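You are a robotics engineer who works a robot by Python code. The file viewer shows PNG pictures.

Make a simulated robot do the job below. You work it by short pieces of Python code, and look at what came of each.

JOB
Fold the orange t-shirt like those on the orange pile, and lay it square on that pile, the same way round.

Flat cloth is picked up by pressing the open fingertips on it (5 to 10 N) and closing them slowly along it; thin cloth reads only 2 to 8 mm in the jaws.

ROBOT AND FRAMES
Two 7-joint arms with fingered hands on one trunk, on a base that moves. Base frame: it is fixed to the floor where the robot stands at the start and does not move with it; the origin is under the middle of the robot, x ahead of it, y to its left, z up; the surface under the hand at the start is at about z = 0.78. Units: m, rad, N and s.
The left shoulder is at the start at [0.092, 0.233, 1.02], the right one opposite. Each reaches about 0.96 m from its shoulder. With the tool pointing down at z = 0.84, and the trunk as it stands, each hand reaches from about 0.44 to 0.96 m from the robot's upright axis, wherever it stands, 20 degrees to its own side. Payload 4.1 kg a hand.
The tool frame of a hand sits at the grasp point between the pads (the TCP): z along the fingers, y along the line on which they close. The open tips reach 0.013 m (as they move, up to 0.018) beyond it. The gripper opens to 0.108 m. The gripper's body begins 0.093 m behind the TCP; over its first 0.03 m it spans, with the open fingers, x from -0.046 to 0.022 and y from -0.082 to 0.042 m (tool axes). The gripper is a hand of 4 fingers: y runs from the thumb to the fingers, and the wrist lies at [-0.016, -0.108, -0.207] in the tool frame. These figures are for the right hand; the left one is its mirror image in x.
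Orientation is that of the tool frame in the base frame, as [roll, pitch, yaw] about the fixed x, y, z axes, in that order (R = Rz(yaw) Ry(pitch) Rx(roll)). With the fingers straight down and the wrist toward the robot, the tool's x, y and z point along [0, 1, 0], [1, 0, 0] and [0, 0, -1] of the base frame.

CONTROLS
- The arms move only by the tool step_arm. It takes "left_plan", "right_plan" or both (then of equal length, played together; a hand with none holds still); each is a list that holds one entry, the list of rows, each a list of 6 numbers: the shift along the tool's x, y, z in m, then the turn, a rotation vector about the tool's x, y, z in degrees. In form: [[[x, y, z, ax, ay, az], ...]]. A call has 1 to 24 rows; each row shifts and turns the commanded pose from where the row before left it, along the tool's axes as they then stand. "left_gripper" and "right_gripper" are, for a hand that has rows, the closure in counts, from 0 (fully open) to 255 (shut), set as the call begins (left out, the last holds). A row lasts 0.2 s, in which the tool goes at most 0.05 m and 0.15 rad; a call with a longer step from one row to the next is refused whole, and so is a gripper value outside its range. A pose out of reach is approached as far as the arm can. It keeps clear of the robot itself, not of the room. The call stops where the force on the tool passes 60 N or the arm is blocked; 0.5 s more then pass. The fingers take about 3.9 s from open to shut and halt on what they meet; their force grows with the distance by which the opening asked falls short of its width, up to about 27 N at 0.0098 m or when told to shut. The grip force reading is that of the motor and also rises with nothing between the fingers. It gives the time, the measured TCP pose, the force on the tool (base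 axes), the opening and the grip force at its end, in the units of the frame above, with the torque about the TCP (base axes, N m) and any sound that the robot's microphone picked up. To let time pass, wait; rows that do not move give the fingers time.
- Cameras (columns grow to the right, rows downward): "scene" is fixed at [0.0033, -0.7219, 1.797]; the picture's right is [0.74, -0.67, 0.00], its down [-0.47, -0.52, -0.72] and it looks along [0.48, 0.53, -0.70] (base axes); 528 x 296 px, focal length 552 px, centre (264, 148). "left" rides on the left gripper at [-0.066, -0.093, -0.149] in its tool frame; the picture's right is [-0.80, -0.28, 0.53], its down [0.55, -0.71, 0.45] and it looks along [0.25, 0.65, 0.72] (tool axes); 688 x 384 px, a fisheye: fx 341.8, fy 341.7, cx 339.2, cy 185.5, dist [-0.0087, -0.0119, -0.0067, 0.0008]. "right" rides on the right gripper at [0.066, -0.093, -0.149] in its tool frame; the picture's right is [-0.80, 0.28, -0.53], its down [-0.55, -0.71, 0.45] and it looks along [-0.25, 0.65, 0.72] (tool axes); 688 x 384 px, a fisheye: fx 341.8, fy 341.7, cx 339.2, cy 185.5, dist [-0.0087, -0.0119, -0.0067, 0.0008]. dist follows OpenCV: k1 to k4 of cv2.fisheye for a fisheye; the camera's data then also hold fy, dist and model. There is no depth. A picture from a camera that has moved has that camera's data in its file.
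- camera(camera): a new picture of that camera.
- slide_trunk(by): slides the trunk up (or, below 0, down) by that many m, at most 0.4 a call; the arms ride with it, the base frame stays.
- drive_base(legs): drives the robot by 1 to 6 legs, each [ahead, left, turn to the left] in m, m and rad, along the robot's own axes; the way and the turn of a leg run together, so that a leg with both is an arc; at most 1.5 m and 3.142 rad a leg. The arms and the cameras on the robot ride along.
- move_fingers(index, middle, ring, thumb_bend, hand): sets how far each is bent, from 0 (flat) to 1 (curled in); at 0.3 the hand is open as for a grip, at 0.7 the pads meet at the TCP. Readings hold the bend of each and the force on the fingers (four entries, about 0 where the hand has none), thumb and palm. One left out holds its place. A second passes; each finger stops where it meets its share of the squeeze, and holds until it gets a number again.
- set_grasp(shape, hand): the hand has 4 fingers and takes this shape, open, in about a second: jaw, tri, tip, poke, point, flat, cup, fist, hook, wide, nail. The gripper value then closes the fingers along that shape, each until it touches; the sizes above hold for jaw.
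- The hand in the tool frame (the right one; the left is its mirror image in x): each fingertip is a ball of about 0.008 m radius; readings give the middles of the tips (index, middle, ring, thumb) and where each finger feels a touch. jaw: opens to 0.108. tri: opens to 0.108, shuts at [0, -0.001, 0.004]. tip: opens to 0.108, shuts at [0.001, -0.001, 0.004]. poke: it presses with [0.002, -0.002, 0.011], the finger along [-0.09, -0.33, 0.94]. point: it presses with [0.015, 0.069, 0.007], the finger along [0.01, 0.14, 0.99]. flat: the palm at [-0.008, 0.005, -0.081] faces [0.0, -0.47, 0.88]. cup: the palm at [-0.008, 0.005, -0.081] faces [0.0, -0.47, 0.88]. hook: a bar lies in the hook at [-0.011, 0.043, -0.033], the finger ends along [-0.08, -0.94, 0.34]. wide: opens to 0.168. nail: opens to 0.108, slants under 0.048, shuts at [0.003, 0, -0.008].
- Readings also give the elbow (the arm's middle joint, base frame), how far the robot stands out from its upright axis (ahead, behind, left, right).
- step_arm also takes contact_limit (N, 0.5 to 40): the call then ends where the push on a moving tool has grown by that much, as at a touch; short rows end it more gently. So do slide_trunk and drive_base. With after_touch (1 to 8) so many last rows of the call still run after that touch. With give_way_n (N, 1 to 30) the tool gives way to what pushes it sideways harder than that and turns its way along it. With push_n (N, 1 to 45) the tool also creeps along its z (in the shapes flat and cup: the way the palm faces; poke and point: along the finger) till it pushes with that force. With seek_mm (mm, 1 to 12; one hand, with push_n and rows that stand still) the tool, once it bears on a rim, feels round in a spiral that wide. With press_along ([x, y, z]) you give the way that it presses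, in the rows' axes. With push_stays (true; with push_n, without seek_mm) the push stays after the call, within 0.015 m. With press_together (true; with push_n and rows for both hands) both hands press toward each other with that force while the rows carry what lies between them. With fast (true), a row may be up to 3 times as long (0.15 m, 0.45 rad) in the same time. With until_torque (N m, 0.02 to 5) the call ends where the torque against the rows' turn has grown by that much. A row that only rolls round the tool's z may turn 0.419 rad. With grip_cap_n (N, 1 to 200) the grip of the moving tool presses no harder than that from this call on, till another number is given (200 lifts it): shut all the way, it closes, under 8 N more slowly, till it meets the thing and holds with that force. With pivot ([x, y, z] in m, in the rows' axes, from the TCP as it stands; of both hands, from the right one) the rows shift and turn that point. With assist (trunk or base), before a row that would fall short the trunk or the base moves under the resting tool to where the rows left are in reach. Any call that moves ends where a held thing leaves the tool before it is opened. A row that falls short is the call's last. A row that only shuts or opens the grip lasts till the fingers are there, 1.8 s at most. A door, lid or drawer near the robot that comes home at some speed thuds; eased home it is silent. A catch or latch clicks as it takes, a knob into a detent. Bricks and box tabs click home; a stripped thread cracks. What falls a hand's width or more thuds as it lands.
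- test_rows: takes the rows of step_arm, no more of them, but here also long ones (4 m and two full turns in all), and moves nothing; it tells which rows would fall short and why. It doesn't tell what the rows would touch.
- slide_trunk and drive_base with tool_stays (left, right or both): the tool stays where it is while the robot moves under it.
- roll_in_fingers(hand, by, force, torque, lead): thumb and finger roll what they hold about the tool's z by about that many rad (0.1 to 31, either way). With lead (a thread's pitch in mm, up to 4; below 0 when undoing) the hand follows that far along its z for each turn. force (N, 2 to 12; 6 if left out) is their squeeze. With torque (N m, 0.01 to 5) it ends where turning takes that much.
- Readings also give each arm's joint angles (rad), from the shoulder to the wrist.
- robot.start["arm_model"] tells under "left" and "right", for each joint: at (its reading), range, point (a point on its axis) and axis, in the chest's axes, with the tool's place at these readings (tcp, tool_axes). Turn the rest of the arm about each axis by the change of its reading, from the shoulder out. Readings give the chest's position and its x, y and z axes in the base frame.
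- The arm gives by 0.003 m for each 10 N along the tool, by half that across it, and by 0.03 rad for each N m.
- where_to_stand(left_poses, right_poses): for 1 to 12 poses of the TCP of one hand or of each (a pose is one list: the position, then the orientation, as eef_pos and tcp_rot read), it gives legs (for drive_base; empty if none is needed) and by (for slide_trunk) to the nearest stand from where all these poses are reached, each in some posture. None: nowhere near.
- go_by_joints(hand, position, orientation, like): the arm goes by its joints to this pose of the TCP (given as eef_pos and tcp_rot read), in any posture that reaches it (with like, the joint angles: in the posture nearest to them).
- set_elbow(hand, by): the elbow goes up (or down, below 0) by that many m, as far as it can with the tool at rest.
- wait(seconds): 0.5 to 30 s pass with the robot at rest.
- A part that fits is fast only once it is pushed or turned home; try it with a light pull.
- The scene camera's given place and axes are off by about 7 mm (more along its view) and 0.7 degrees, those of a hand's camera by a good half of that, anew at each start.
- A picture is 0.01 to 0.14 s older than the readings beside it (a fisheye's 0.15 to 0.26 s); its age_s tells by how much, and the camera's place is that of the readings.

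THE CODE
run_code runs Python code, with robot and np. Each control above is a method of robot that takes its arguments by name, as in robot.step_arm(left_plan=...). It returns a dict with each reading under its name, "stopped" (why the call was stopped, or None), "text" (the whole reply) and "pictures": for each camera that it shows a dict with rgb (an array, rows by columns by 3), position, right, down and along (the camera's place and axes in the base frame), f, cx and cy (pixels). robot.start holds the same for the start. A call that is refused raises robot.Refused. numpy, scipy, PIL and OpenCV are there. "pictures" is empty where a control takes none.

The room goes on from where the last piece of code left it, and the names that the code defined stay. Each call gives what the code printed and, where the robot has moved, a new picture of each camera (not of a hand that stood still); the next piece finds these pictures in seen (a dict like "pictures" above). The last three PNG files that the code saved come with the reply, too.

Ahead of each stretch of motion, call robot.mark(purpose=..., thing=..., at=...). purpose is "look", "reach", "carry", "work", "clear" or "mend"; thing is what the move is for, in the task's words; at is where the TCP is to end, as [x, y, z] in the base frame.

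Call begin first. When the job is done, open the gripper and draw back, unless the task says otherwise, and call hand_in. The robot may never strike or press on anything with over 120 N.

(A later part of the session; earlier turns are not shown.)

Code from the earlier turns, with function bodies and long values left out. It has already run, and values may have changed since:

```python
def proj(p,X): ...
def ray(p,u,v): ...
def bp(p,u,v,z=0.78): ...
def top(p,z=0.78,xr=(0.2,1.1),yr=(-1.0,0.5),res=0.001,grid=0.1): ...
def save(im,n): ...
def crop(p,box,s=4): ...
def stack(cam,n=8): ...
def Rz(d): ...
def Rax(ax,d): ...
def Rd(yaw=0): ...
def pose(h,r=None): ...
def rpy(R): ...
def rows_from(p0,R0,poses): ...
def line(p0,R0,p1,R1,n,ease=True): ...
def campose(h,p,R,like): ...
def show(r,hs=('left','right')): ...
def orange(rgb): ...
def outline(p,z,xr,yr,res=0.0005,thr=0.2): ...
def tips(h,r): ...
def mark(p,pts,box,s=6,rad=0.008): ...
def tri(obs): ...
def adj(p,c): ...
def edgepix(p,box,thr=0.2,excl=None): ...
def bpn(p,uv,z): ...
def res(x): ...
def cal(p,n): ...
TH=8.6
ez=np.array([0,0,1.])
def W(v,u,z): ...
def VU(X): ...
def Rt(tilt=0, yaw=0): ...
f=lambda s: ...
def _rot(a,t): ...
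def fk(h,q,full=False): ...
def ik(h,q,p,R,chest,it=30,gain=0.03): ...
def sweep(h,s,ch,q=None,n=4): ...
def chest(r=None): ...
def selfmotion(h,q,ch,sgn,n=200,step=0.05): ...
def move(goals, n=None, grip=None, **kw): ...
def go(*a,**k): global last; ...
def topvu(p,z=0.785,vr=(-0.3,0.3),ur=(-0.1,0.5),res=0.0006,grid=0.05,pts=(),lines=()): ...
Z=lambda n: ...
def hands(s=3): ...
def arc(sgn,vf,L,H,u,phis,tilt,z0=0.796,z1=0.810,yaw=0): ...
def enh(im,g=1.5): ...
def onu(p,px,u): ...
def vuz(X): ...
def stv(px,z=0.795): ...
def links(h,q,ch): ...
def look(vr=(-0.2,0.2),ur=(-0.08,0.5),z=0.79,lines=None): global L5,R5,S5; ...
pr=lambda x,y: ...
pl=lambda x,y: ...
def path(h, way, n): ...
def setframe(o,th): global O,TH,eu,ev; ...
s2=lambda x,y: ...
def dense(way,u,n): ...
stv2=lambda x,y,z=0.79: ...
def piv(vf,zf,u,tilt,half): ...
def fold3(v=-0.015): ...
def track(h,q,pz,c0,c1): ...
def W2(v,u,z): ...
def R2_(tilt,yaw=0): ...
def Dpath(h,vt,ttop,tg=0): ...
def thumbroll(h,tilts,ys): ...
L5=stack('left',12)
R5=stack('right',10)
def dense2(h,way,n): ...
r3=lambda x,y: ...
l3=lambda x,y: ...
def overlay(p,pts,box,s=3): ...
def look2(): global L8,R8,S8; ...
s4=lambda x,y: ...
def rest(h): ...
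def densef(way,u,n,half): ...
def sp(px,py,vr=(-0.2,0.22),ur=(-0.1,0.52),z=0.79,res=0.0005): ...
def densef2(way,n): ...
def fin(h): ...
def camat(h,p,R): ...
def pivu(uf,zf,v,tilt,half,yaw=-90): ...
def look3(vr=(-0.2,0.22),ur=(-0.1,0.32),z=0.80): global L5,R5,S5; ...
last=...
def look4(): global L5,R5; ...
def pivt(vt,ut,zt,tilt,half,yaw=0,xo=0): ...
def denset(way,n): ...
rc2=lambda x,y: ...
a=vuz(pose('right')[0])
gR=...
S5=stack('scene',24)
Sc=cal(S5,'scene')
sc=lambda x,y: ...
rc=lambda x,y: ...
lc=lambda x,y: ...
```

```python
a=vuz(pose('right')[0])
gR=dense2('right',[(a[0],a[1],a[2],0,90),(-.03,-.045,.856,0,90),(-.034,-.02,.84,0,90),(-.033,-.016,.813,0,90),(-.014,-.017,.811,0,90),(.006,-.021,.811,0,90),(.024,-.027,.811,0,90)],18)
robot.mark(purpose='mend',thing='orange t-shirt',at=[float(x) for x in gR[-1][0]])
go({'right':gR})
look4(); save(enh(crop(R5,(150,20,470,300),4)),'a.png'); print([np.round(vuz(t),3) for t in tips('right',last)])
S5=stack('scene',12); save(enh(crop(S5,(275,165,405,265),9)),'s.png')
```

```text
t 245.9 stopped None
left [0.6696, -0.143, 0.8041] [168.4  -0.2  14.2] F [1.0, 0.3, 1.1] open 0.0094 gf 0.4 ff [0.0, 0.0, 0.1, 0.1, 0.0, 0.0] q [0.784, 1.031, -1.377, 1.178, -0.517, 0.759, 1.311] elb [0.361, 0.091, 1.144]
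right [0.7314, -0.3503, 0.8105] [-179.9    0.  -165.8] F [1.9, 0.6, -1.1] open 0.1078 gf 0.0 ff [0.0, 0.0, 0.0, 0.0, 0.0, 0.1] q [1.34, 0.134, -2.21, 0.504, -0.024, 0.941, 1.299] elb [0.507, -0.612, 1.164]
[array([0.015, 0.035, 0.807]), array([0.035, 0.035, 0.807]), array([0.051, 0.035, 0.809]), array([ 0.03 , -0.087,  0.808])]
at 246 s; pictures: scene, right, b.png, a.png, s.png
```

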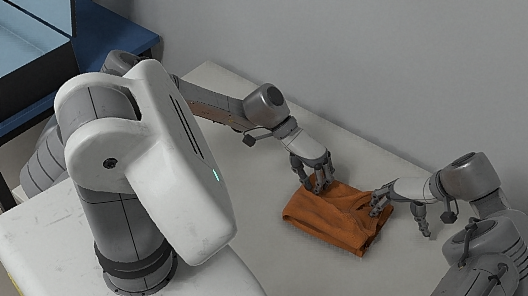

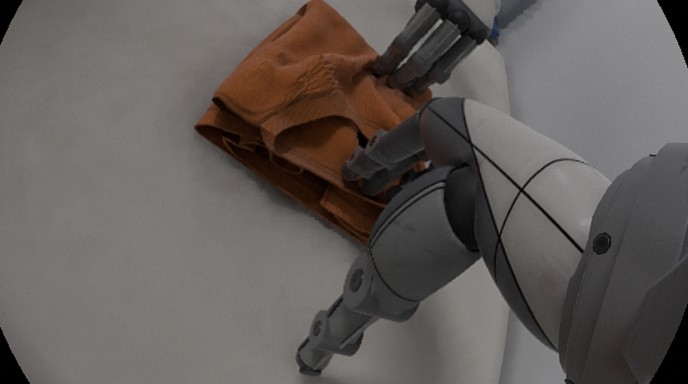

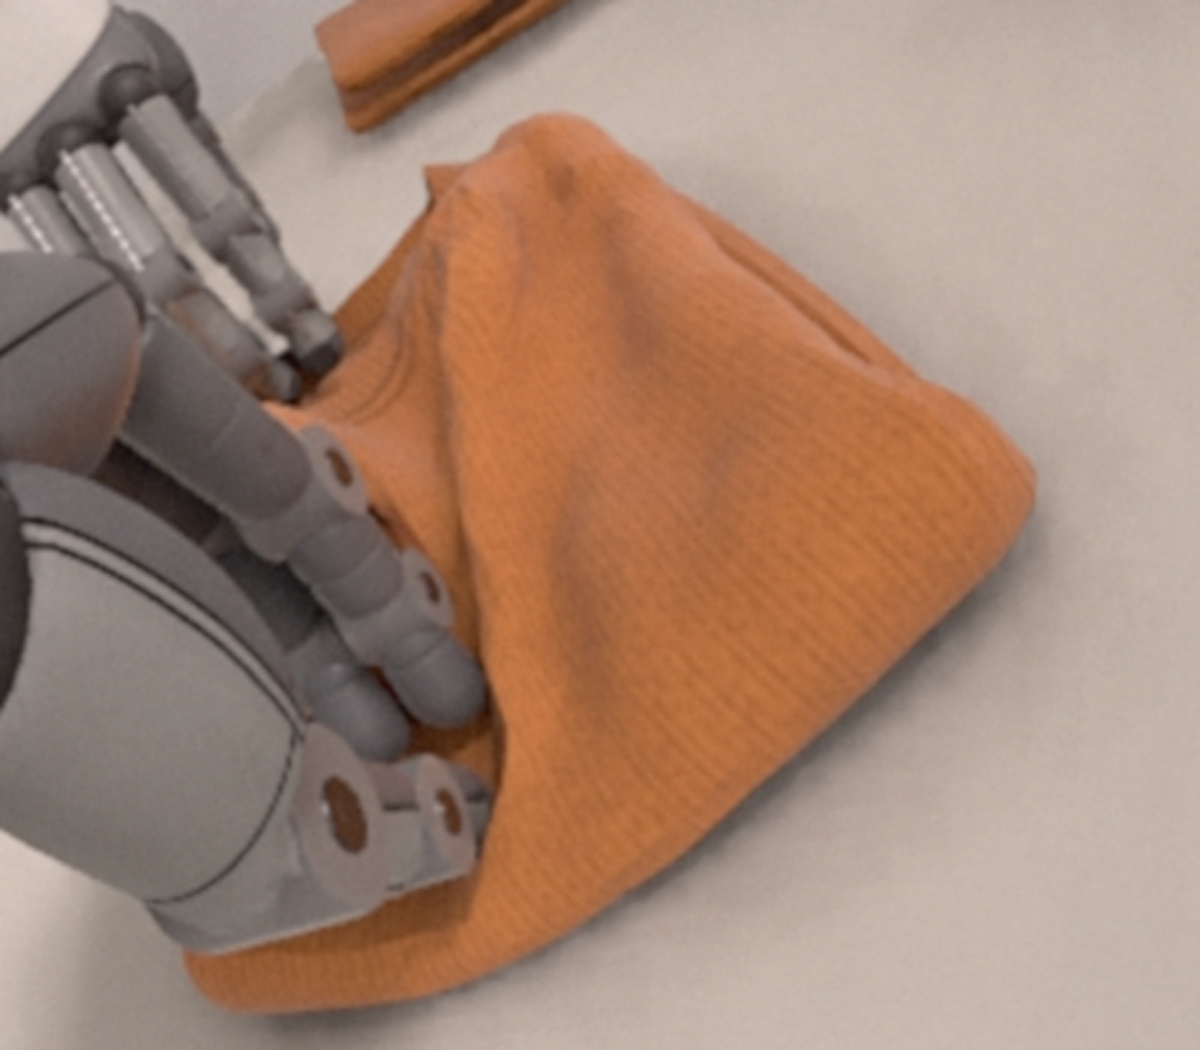

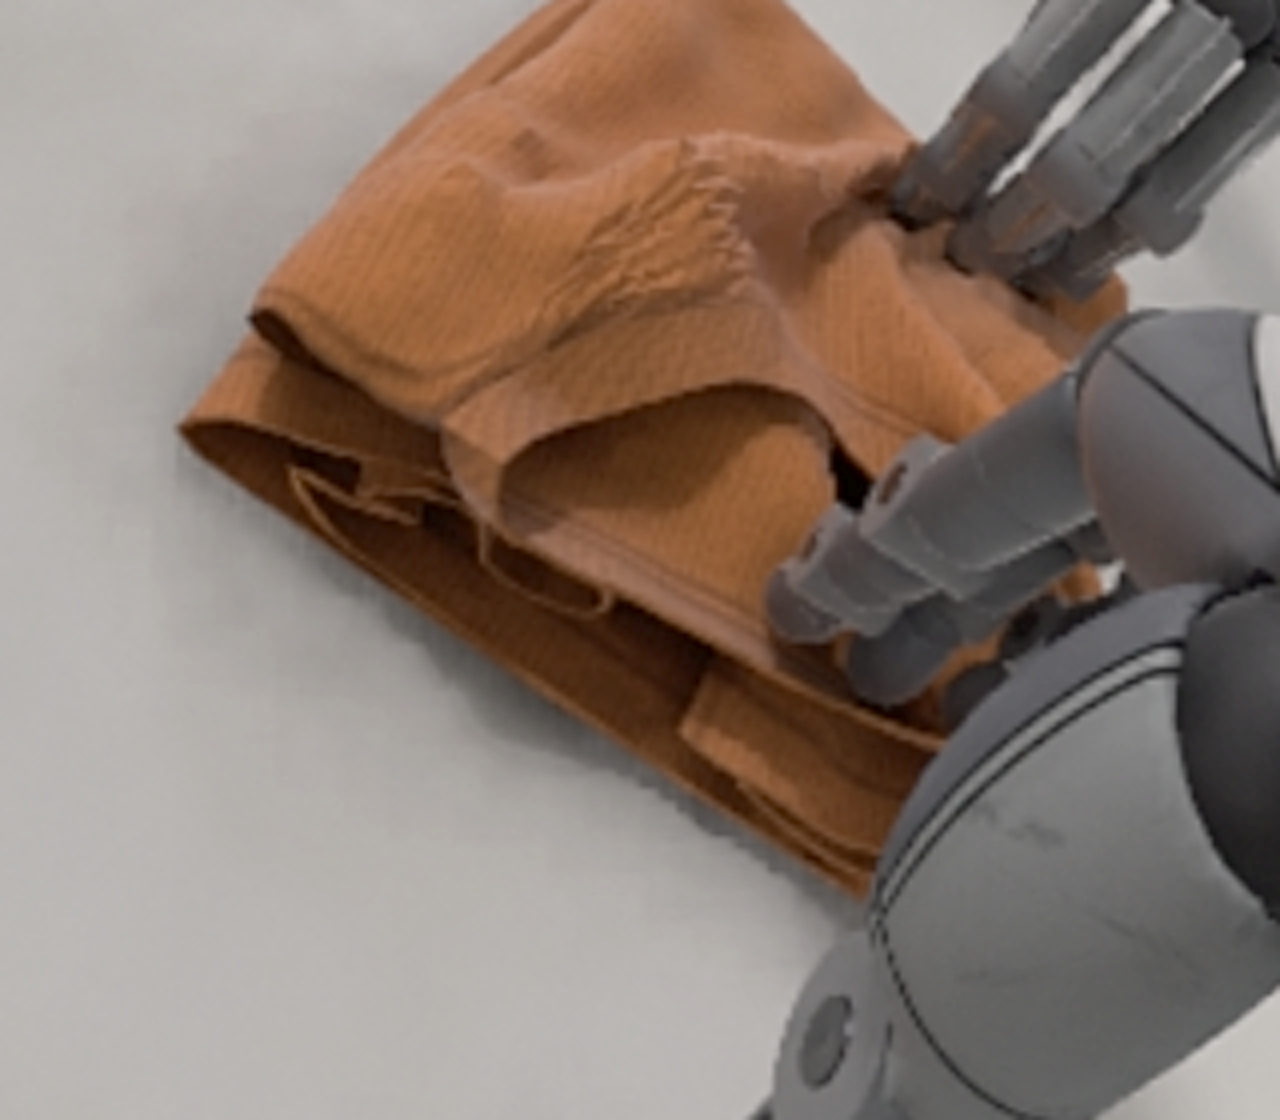

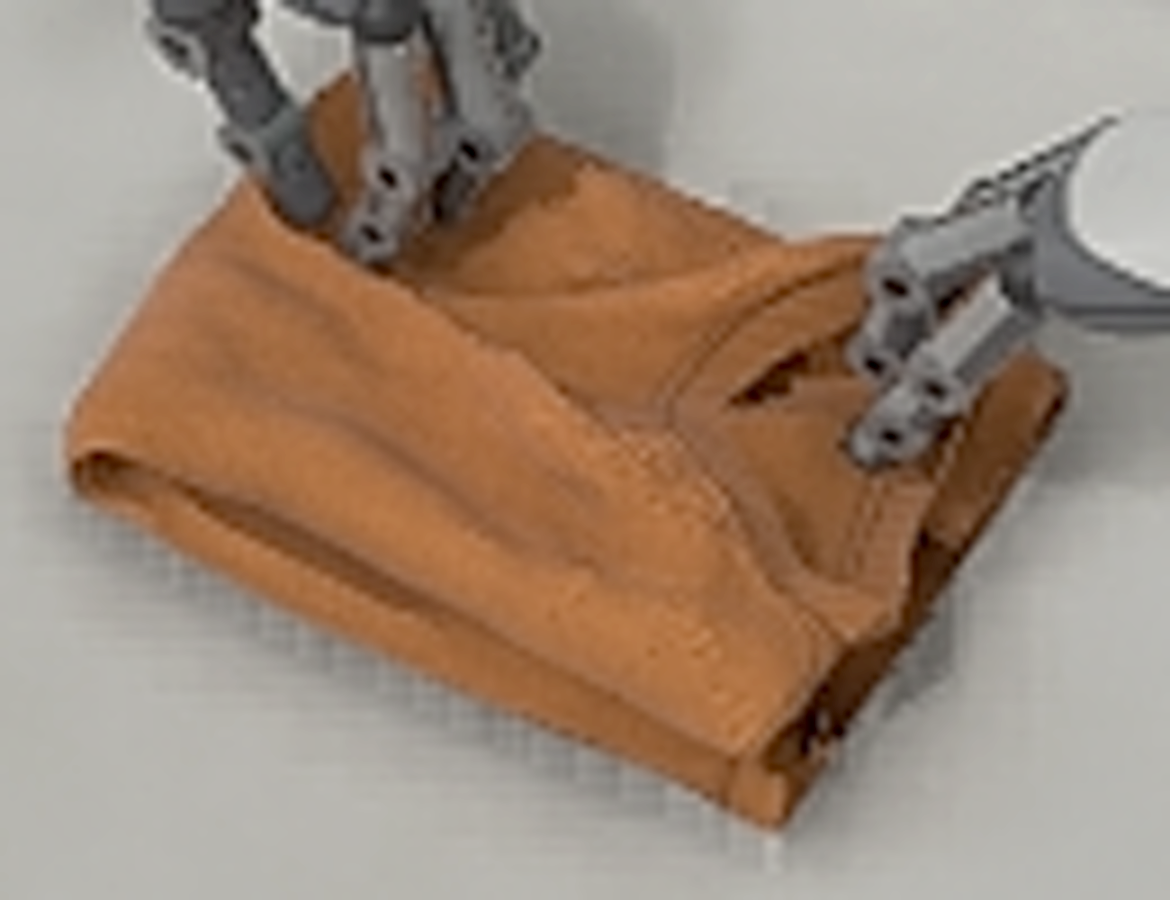

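```python
a=vuz(pose('right')[0])
gR=dense2('right',[(a[0],a[1],a[2],0,90),(.028,-.043,.812,0,90),(.029,-.06,.813,0,90),(.028,-.077,.817,0,90),(.012,-.09,.86,0,88)],11)
t=robot.test_rows(**move({'right':gR}))['text']; print(t[:200])
if t.startswith('every row'):
    robot.mark(purpose='mend',thing='orange t-shirt',at=[float(x) for x in gR[-1][0]])
    go({'right':gR})
    look4(); save(enh(crop(R5,(190,0,440,220),5)),'a.png')
    S5=stack('scene',24); Sc=cal(S5,'scene'); save(np.hstack([enh(crop(S5,(275,165,405,265),8)),enh(topvu(Sc,z=0.81,vr=(-0.14,0.12),ur=(-0.04,0.25),res=0.000325,grid=0.02))[:800]]),'s.png')
```

```text
every row is in reach
right fingertips at the last pose, as now bent (base frame): [[0.714, -0.355, 0.856], [0.732, -0.351, 0.856], [0.749, -0.348, 0.859], [0.755, -0.472, 0.858]]
t 248.8 stopped None
left [0.6694, -0.1429, 0.804] [168.4  -0.2  14.2] F [1.1, 0.3, 1.1] open 0.0094 gf 0.7 ff [0.1, 0.1, 0.0, 0.0, 0.0, 0.0] q [0.784, 1.03, -1.377, 1.176, -0.517, 0.761, 1.311] elb [0.361, 0.091, 1.144]
right [0.7337, -0.4146, 0.8618] [ 179.9   -0.1 -167.5] F [1.4, 0.7, -0.6] open 0.1078 gf 0.1 ff [0.1, 0.0, 0.1, 0.1, 0.0, 0.0] q [1.449, 0.391, -2.136, 0.866, -0.112, 0.834, 1.328] elb [0.527, -0.691, 1.232]
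at 249 s; pictures: scene, right, b.png, a.png, s.png
```

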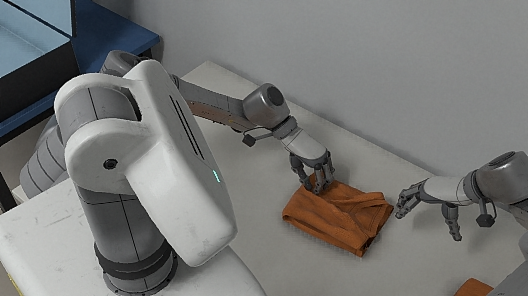

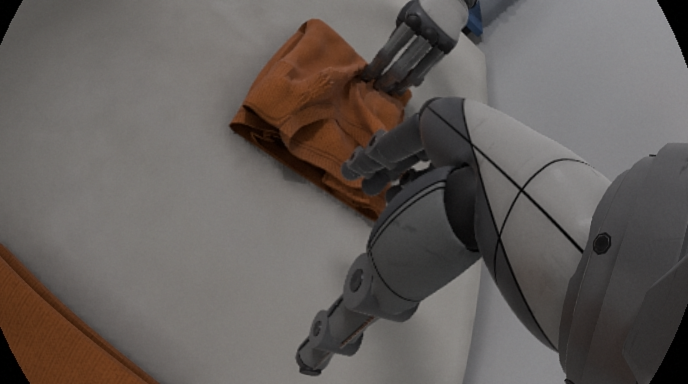

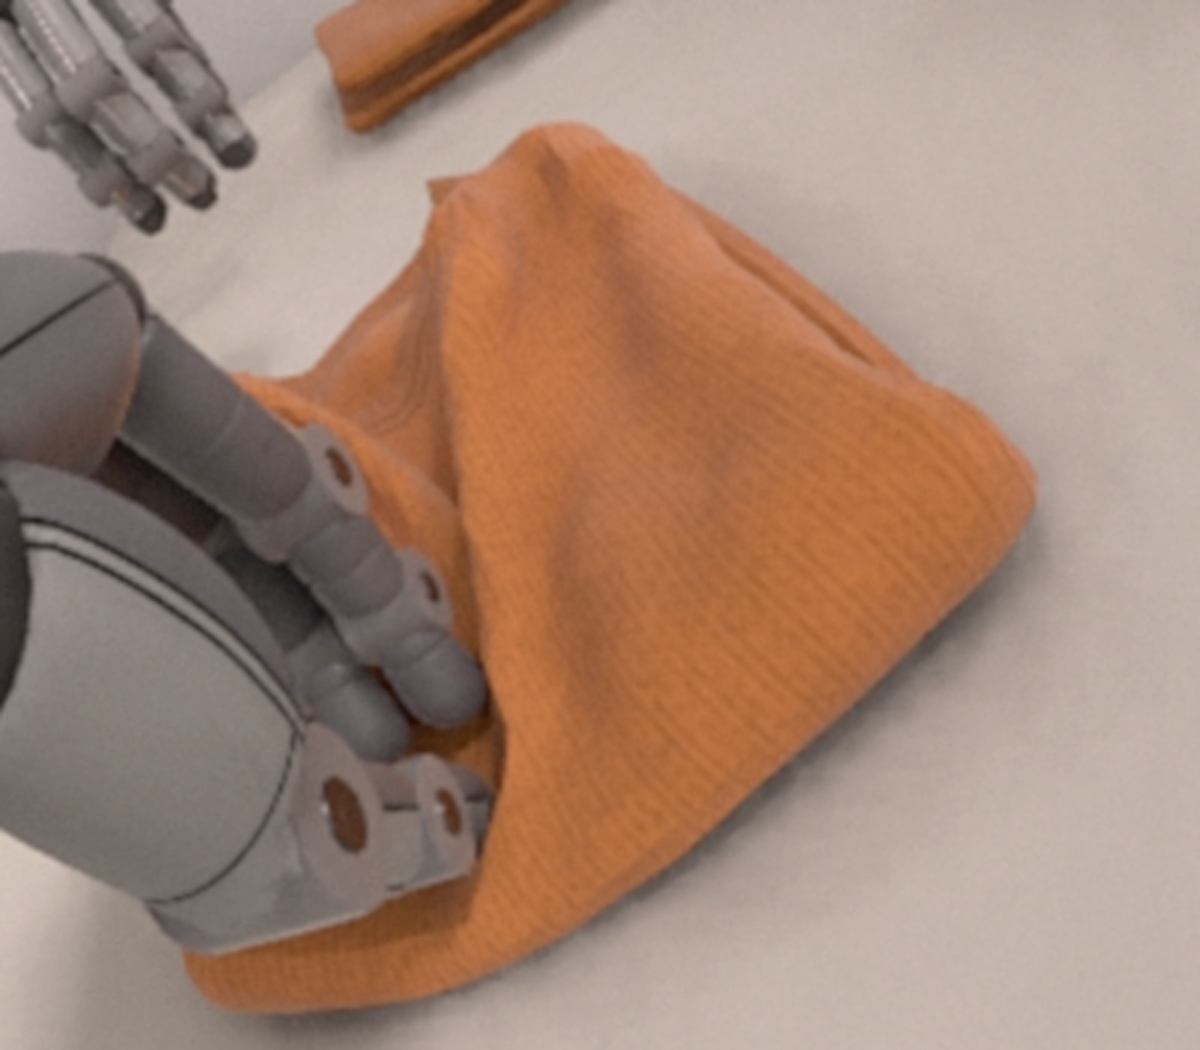

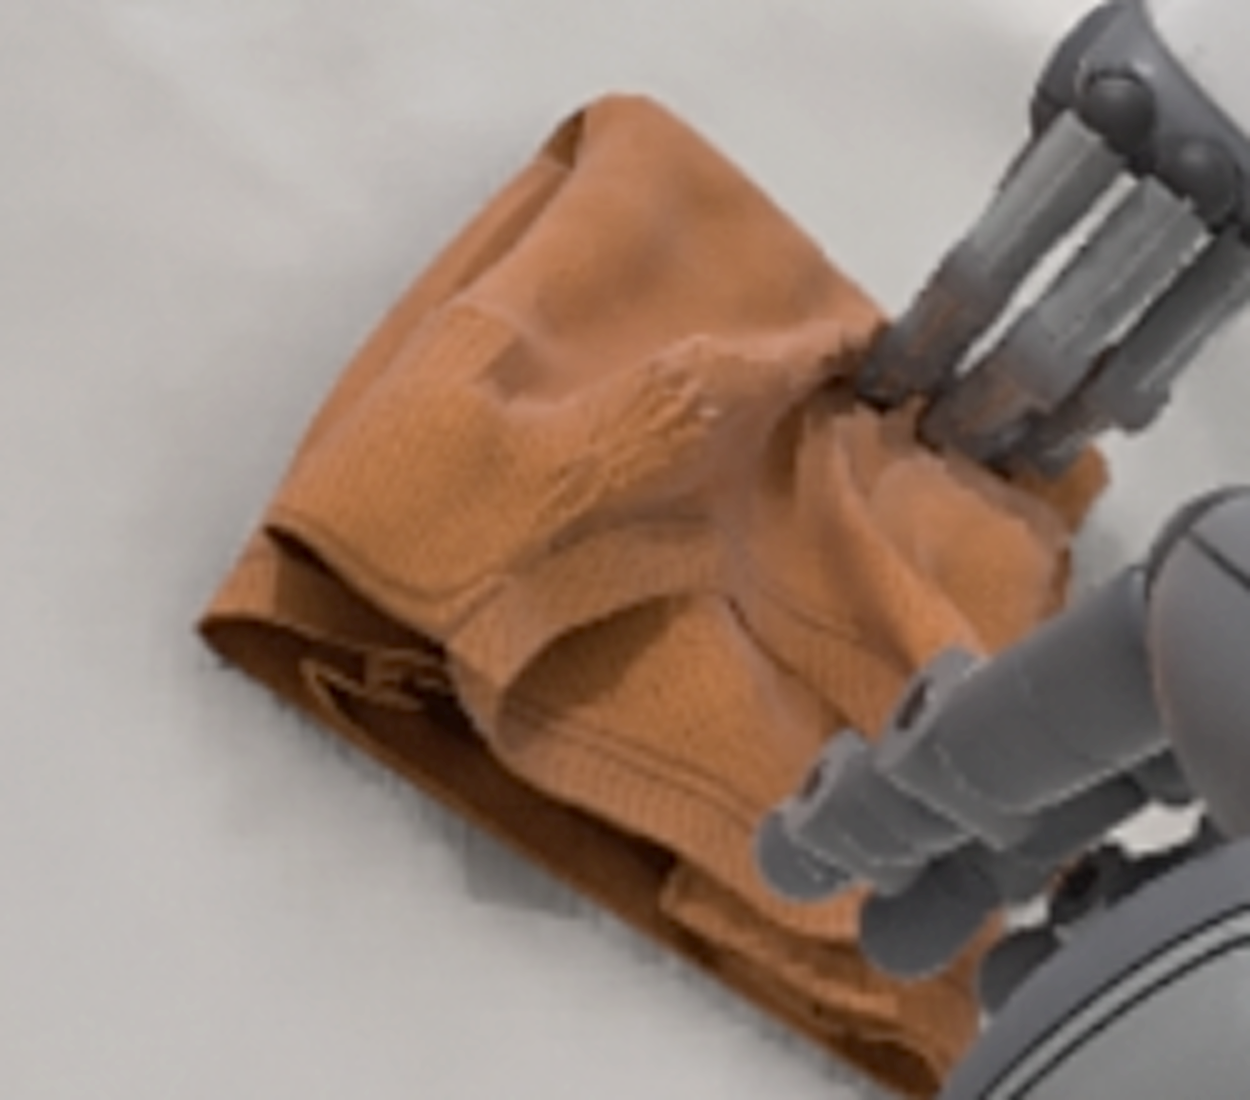

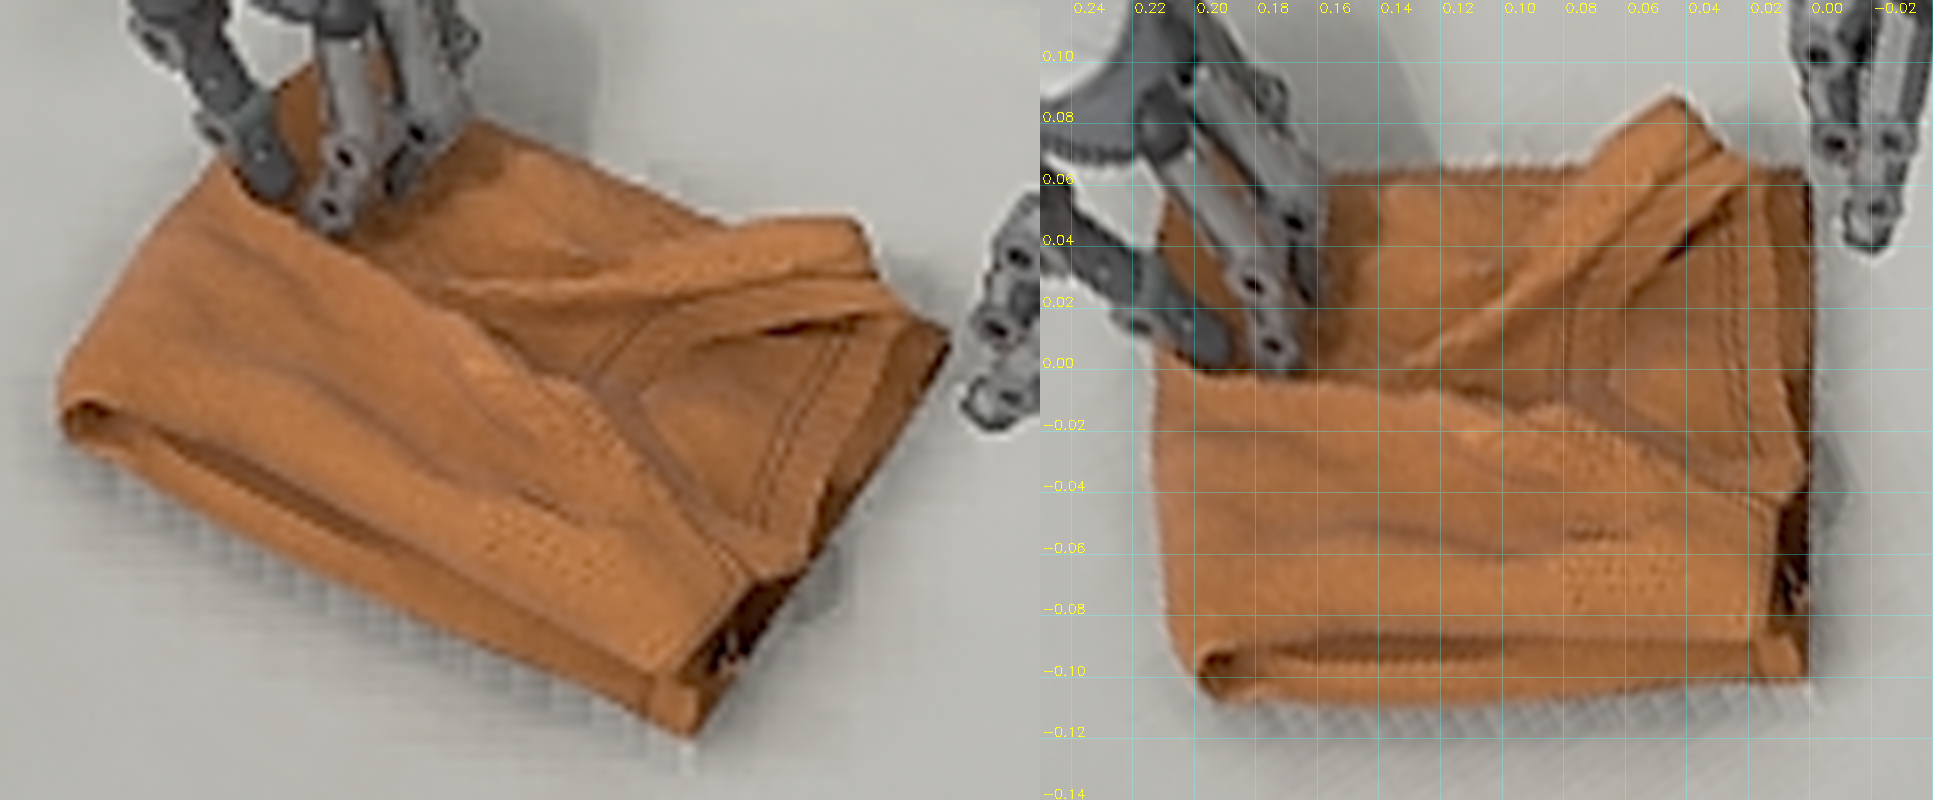

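```python
ch=chest(); print(ch[0])
THP=10.5; evp=np.array([np.cos(np.radians(THP)),np.sin(np.radians(THP)),0]); eup=np.array([-evp[1],evp[0],0]); pc=np.array([0.672,-0.655,0])
WP=lambda v,u,z: pc+v*evp+u*eup+z*ez
dy=THP-TH
def plan_seq(h,yw):
    v=0.048 if h=='left' else -0.072; vp=v+0.008-0.003
    return [pose(h),(W(v,.19,.86),Rt(0,yw)),(W(v,.19,.80),Rt(0,yw)),(W(v,.19,1.03),Rt(0,yw))],[(WP(vp,-.11,1.03),Rt(0,yw+dy)),(WP(vp,-.11,1.0),Rt(0,yw+dy)),(WP(vp,0,.92),Rt(0,yw+dy)),(WP(vp,.09,.825),Rt(0,yw+dy))]
for h,yws in (('left',(-90,-70)),('right',(90,70,50))):
    for yw in yws:
        a,b=plan_seq(h,yw); q=np.array(last[h+'_joint angles'])
        o=sweep(h,a+b,ch,q,n=8); print(h,yw,[(round(e,3),round(m,2),round(float(q[3]),2)) for e,m,q,el in o[1:]])
```

```text
[ 0.0621 -0.4301  1.272 ]
left -90 [(np.float64(0.0), np.float64(1.1), 1.16), (np.float64(0.0), np.float64(0.99), 1.02), (np.float64(0.0), np.float64(1.0), 1.34), (np.float64(0.02), np.float64(0.18), 0.27), (np.float64(0.022), np.float64(0.18), 0.27), (np.float64(0.0), np.float64(0.48), 0.73), (np.float64(0.0), np.float64(0.65), 0.86)]
left -70 [(np.float64(0.0), np.float64(0.97), 1.33), (np.float64(0.0), np.float64(1.04), 1.21), (np.float64(0.0), np.float64(0.74), 1.5), (np.float64(0.002), np.float64(0.03), 0.07), (np.float64(0.003), np.float64(0.02), 0.2), (np.float64(0.0), np.float64(0.37), 0.91), (np.float64(0.0), np.float64(0.33), 1.09)]
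right 90 [(np.float64(0.0), np.float64(0.42), 0.85), (np.float64(0.0), np.float64(0.33), 0.65), (np.float64(0.0), np.float64(0.57), 1.06), (np.float64(0.0), np.float64(0.77), 1.41), (np.float64(0.0), np.float64(0.8), 1.39), (np.float64(0.0), np.float64(1.0), 1.51), (np.float64(0.0), np.float64(1.07), 1.45)]
right 70 [(np.float64(0.0), np.float64(0.45), 1.06), (np.float64(0.0), np.float64(0.38), 0.91), (np.float64(0.0), np.float64(0.52), 1.3), (np.float64(0.0), np.float64(0.8), 1.57), (np.float64(0.0), np.float64(0.98), 1.54), (np.float64(0.0), np.float64(0.87), 1.65), (np.float64(0.0), np.float64(0.94), 1.58)]
right 50 [(np.float64(0.0), np.float64(0.21), 1.27), (np.float64(0.0), np.float64(0.33), 1.27), (np.float64(0.0), np.float64(0.6), 1.7), (np.float64(0.0), np.float64(0.51), 2.0), (np.float64(0.0), np.float64(0.5), 2.01), (np.float64(0.0), np.float64(0.38), 2.14), (np.float64(0.0), np.float64(0.48), 2.03)]
at 249 s; pictures: none, as the robot has not moved
```

```python
vL,vR=0.048,-0.072
for tl in (20,30):
    s_=[pose('left'),(W(vL,.19,.86),Rt(5,-90)),(W(vL,.19,.80),Rt(9,-90)),(W(vL,.19,1.03),Rt(15,-90)),(WP(.053,-.11,1.03),Rt(tl,-90+dy)),(WP(.053,-.11,.99),Rt(tl,-90+dy)),(WP(.053,0,.92),Rt(tl,-90+dy)),(WP(.053,.09,.825),Rt(tl,-90+dy))]
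    print(tl,[(round(float(e),3),round(float(m),2),round(float(q[3]),2)) for e,m,q,el in sweep('left',s_,ch,np.array(last['left_joint angles']),n=8)[1:]])
gL=path('left',[(W(.02,.192,.835),Rt(11,-90)),(W(.036,.196,.856),Rt(10,-90)),(W(vL,.198,.852),Rt(9,-90))],16)
gR=path('right',[(W(-.03,0,.895),Rt(-2,89)),(W(-.068,.12,.895),Rt(-6,90)),(W(vR,.192,.86),Rt(-9,90))],16)
t=robot.test_rows(**move({'left':gL,'right':gR}))['text']; print(t[:300])
if t.startswith('every row'):
    robot.mark(purpose='reach',thing='orange t-shirt',at=[float(x) for x in gL[-1][0]])
    go({'left':gL,'right':gR},grip={'left':150,'right':150})
    L5=stack('left',6); R5=stack('right',6); S5=stack('scene',8)
    save(enh(crop(R5,(100,60,450,384),3.5)),'a.png'); save(enh(crop(L5,(230,0,688,384),3)),'b.png')
    save(np.hstack([enh(topvu(L5,z=0.80,vr=(-0.14,0.12),ur=(-0.04,0.27),res=0.00035,grid=0.02,pts=tips('left',last))),enh(topvu(R5,z=0.80,vr=(-0.14,0.12),ur=(-0.04,0.27),res=0.00035,grid=0.02,pts=tips('right',last)))]),'s.png')
```

```text
20 [(0.0, 1.11, 1.15), (0.0, 0.94, 0.98), (0.0, 1.03, 1.33), (0.0, 0.34, 0.45), (0.0, 0.29, 0.38), (0.0, 0.63, 0.89), (0.0, 0.74, 0.93)]
30 [(0.0, 1.11, 1.15), (0.0, 0.94, 0.98), (0.0, 1.03, 1.33), (0.0, 0.4, 0.6), (0.0, 0.35, 0.52), (0.0, 0.64, 0.92), (0.0, 0.72, 0.92)]
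every row is in reach
left fingertips at the last pose, as now bent (base frame): [[0.695, -0.139, 0.849], [0.713, -0.135, 0.849], [0.728, -0.126, 0.853], [0.696, -0.116, 0.847]]
right fingertips at the last pose, as now bent (base frame): [[0.564, -0.104, 0.844], [0.582, -0.099, 0.844], [0.599, -0.
t 253.1 stopped None
left [0.7001, -0.1259, 0.8515] [170.6   0.1  14.7] F [2.2, -0.6, -2.0] open 0.0448 gf 0.1 ff [0.0, 0.1, 0.0, 0.1, 0.0, 0.0] q [0.899, 1.059, -1.417, 1.138, -0.541, 0.831, 1.408] elb [0.38, 0.09, 1.177]
right [0.5874, -0.1607, 0.8568] [-171.    -0.1 -165.8] F [1.7, -0.8, -0.2] open 0.0451 gf 0.1 ff [0.1, 0.0, 0.0, 0.1, 0.0, 0.2] q [1.634, -0.103, -2.19, 0.843, -0.283, 0.614, 1.89] elb [0.491, -0.497, 1.246]
at 253 s; pictures: scene, right, left, a.png, b.png, s.png
```

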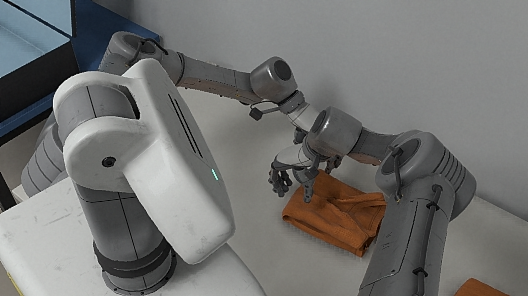

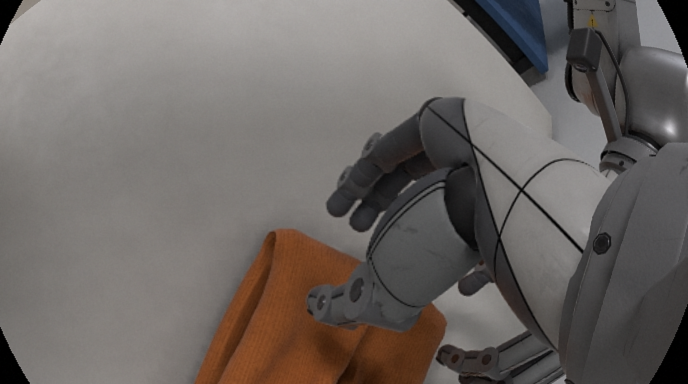

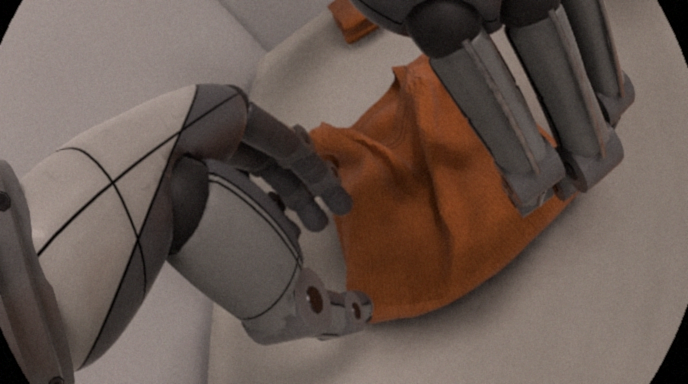

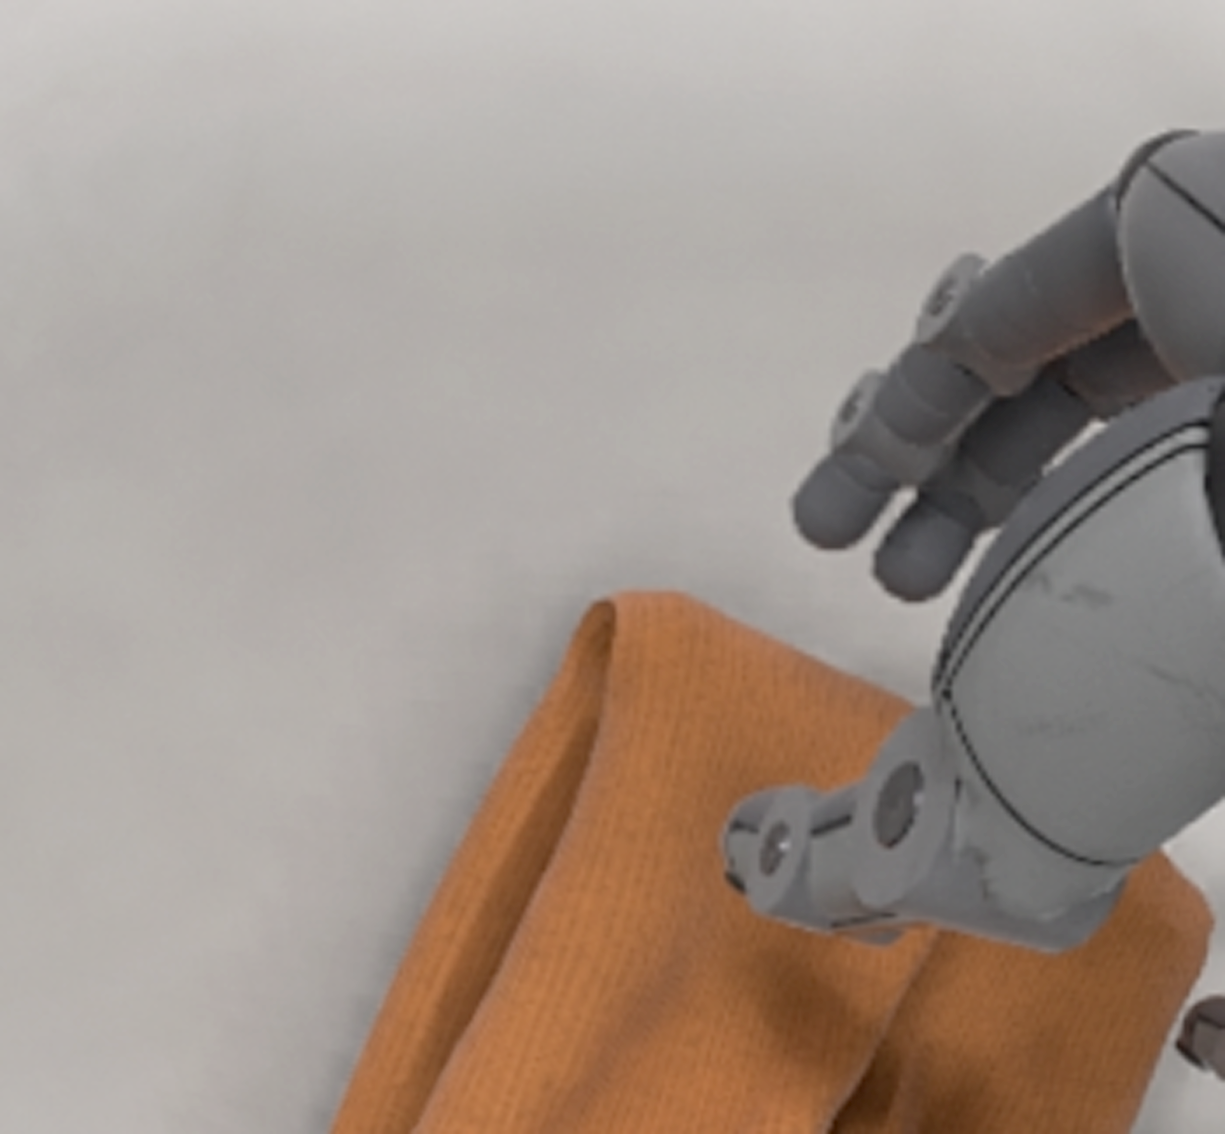

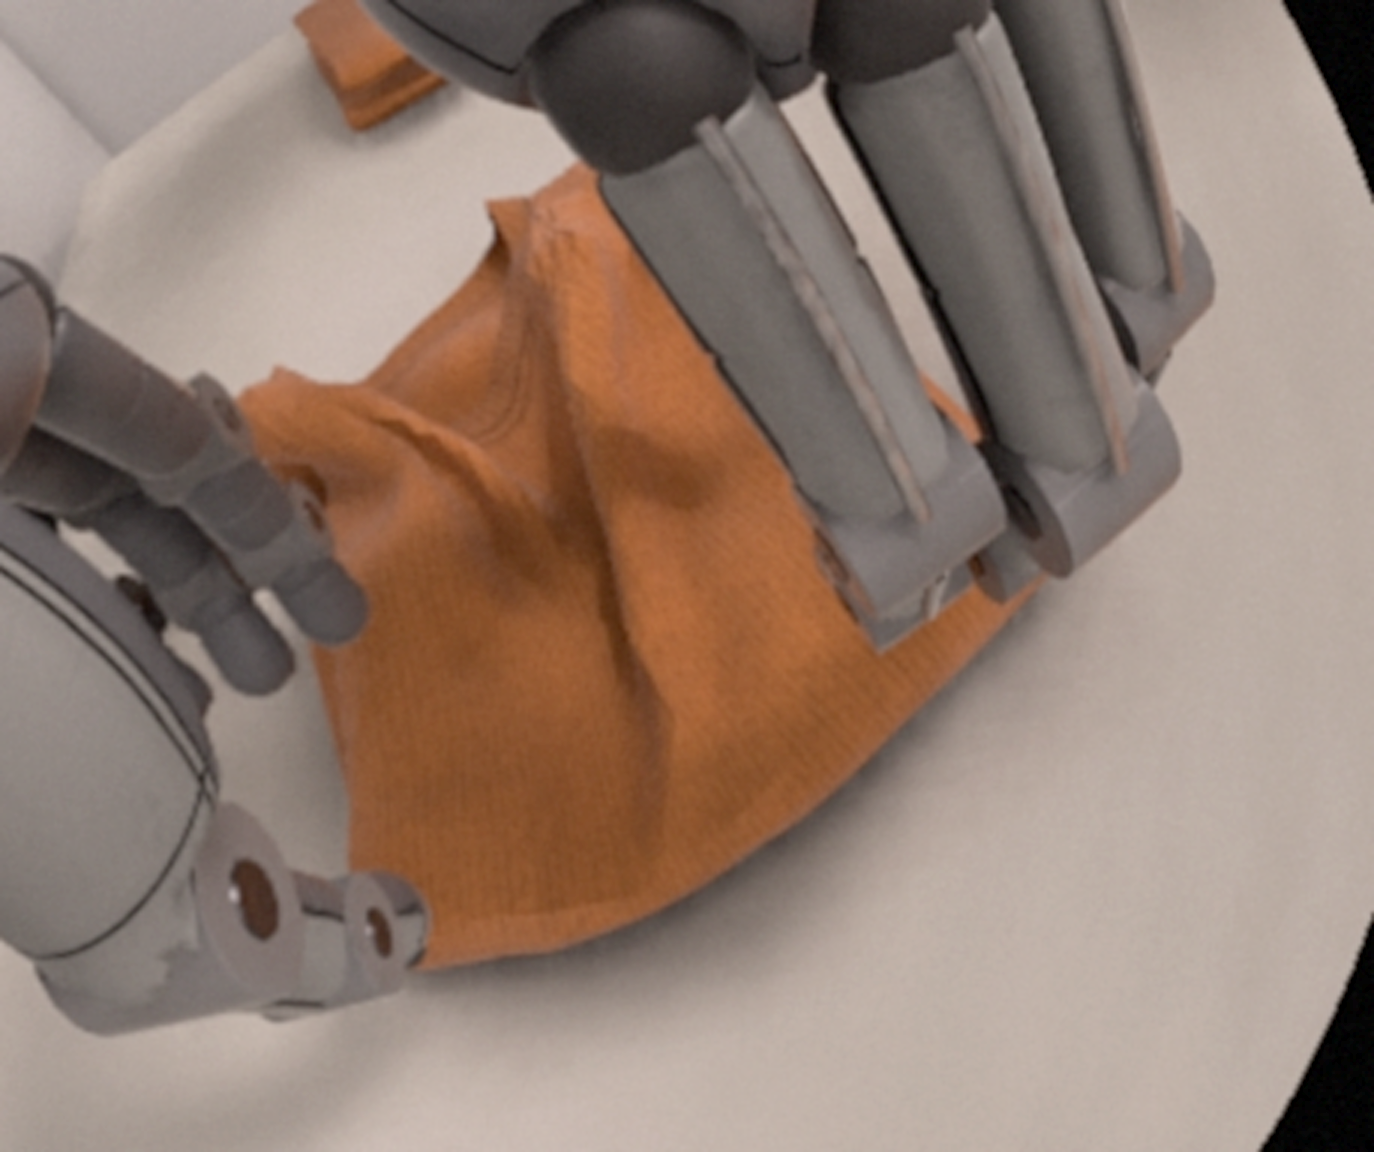

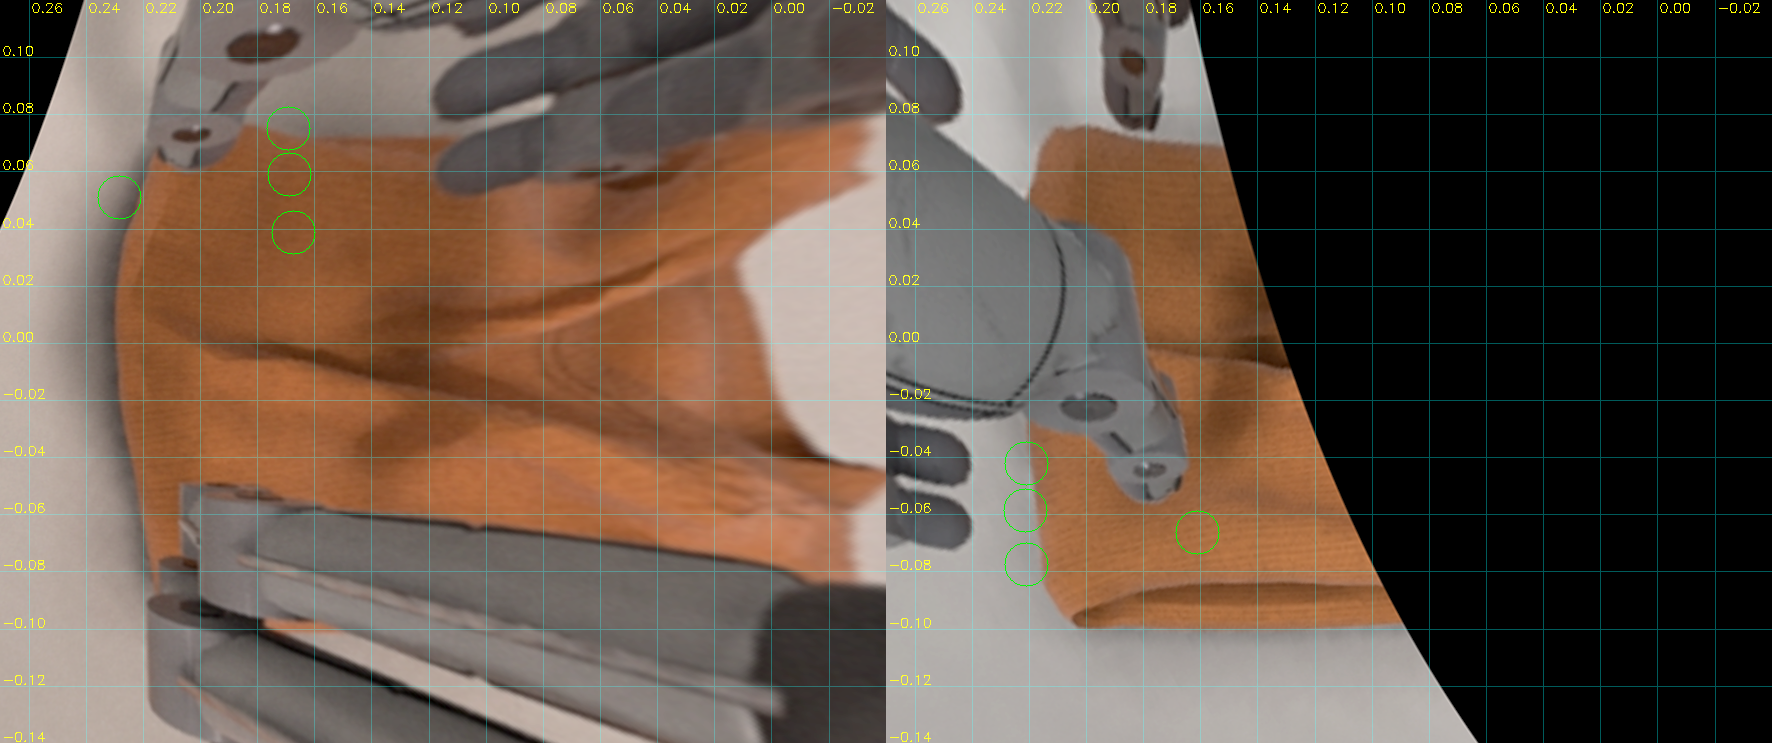

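```python
vL,vR=0.046,-0.071
gL=line(*pose('left'),W(vL,.200,.806),Rt(7.5,-90),6); gR=line(*pose('right'),W(vR,.197,.805),Rt(-6,90),6)
t=robot.test_rows(**move({'left':gL,'right':gR}))['text']; print(t[:100])
if t.startswith('every row'):
    robot.mark(purpose='reach',thing='orange t-shirt',at=[float(x) for x in W(vL,.2,.798)])
    go({'left':gL,'right':gR})
    last=robot.step_arm(left_plan=Z(7),right_plan=Z(7),push_n=7); show(last)
    for h in ('left','right'): print([np.round(vuz(t),4) for t in tips(h,last)],last.get(h+'_touch'))
    L5=stack('left',5); R5=stack('right',5)
    save(enh(crop(R5,(100,60,450,384),3.5)),'a.png'); save(enh(crop(L5,(230,0,688,384),3)),'b.png')
```

```text
every row is in reach
left fingertips at the last pose, as now bent (base frame): [[0.695, -0.156, 0
t 254.8 stopped None
left [0.6974, -0.1246, 0.8062] [172.4   0.2  14.2] F [1.9, 0.7, 0.3] open 0.0448 gf 0.1 ff [0.1, 0.0, 0.0, 0.0, 0.0, 0.0] q [0.864, 0.988, -1.433, 1.045, -0.543, 0.827, 1.353] elb [0.385, 0.075, 1.152]
right [0.5849, -0.1562, 0.8055] [-173.7   -0.1 -165.8] F [2.7, -0.8, 0.9] open 0.0451 gf 0.1 ff [0.0, 0.0, 0.0, 0.0, 0.0, 0.1] q [1.429, -0.143, -2.058, 0.658, -0.492, 0.665, 1.871] elb [0.476, -0.502, 1.175]
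t 256.7 stopped None
left [0.6976, -0.127, 0.7975] [172.3   0.2  14.2] F [0.2, 2.5, 8.1] open 0.0448 gf 0.0 ff [0.1, 0.0, 0.1, 0.1, 5.4, 0.1] q [0.855, 0.967, -1.433, 1.016, -0.538, 0.829, 1.337] elb [0.387, 0.07, 1.145]
right [0.5849, -0.1572, 0.7979] [-173.6    0.  -165.8] F [2.8, -0.3, 2.1] open 0.0448 gf 0.0 ff [0.0, 0.0, 0.0, 0.0, 0.1, 0.0] q [1.407, -0.157, -2.063, 0.625, -0.489, 0.674, 1.852] elb [0.472, -0.5, 1.167]
[array([0.0374, 0.1679, 0.7977]), array([0.0562, 0.1682, 0.7978]), array([0.0724, 0.1685, 0.8009]), array([0.0487, 0.2282, 0.7902])] [None, None, None, [-0.0004, -0.0354, 0.0132]]
[array([-0.0789,  0.2253,  0.7914]), array([-0.0602,  0.2255,  0.791 ]), array([-0.0436,  0.2252,  0.7931]), array([-0.068 ,  0.1661,  0.7987])] None
at 257 s; pictures: scene, right, left, a.png, b.png
```

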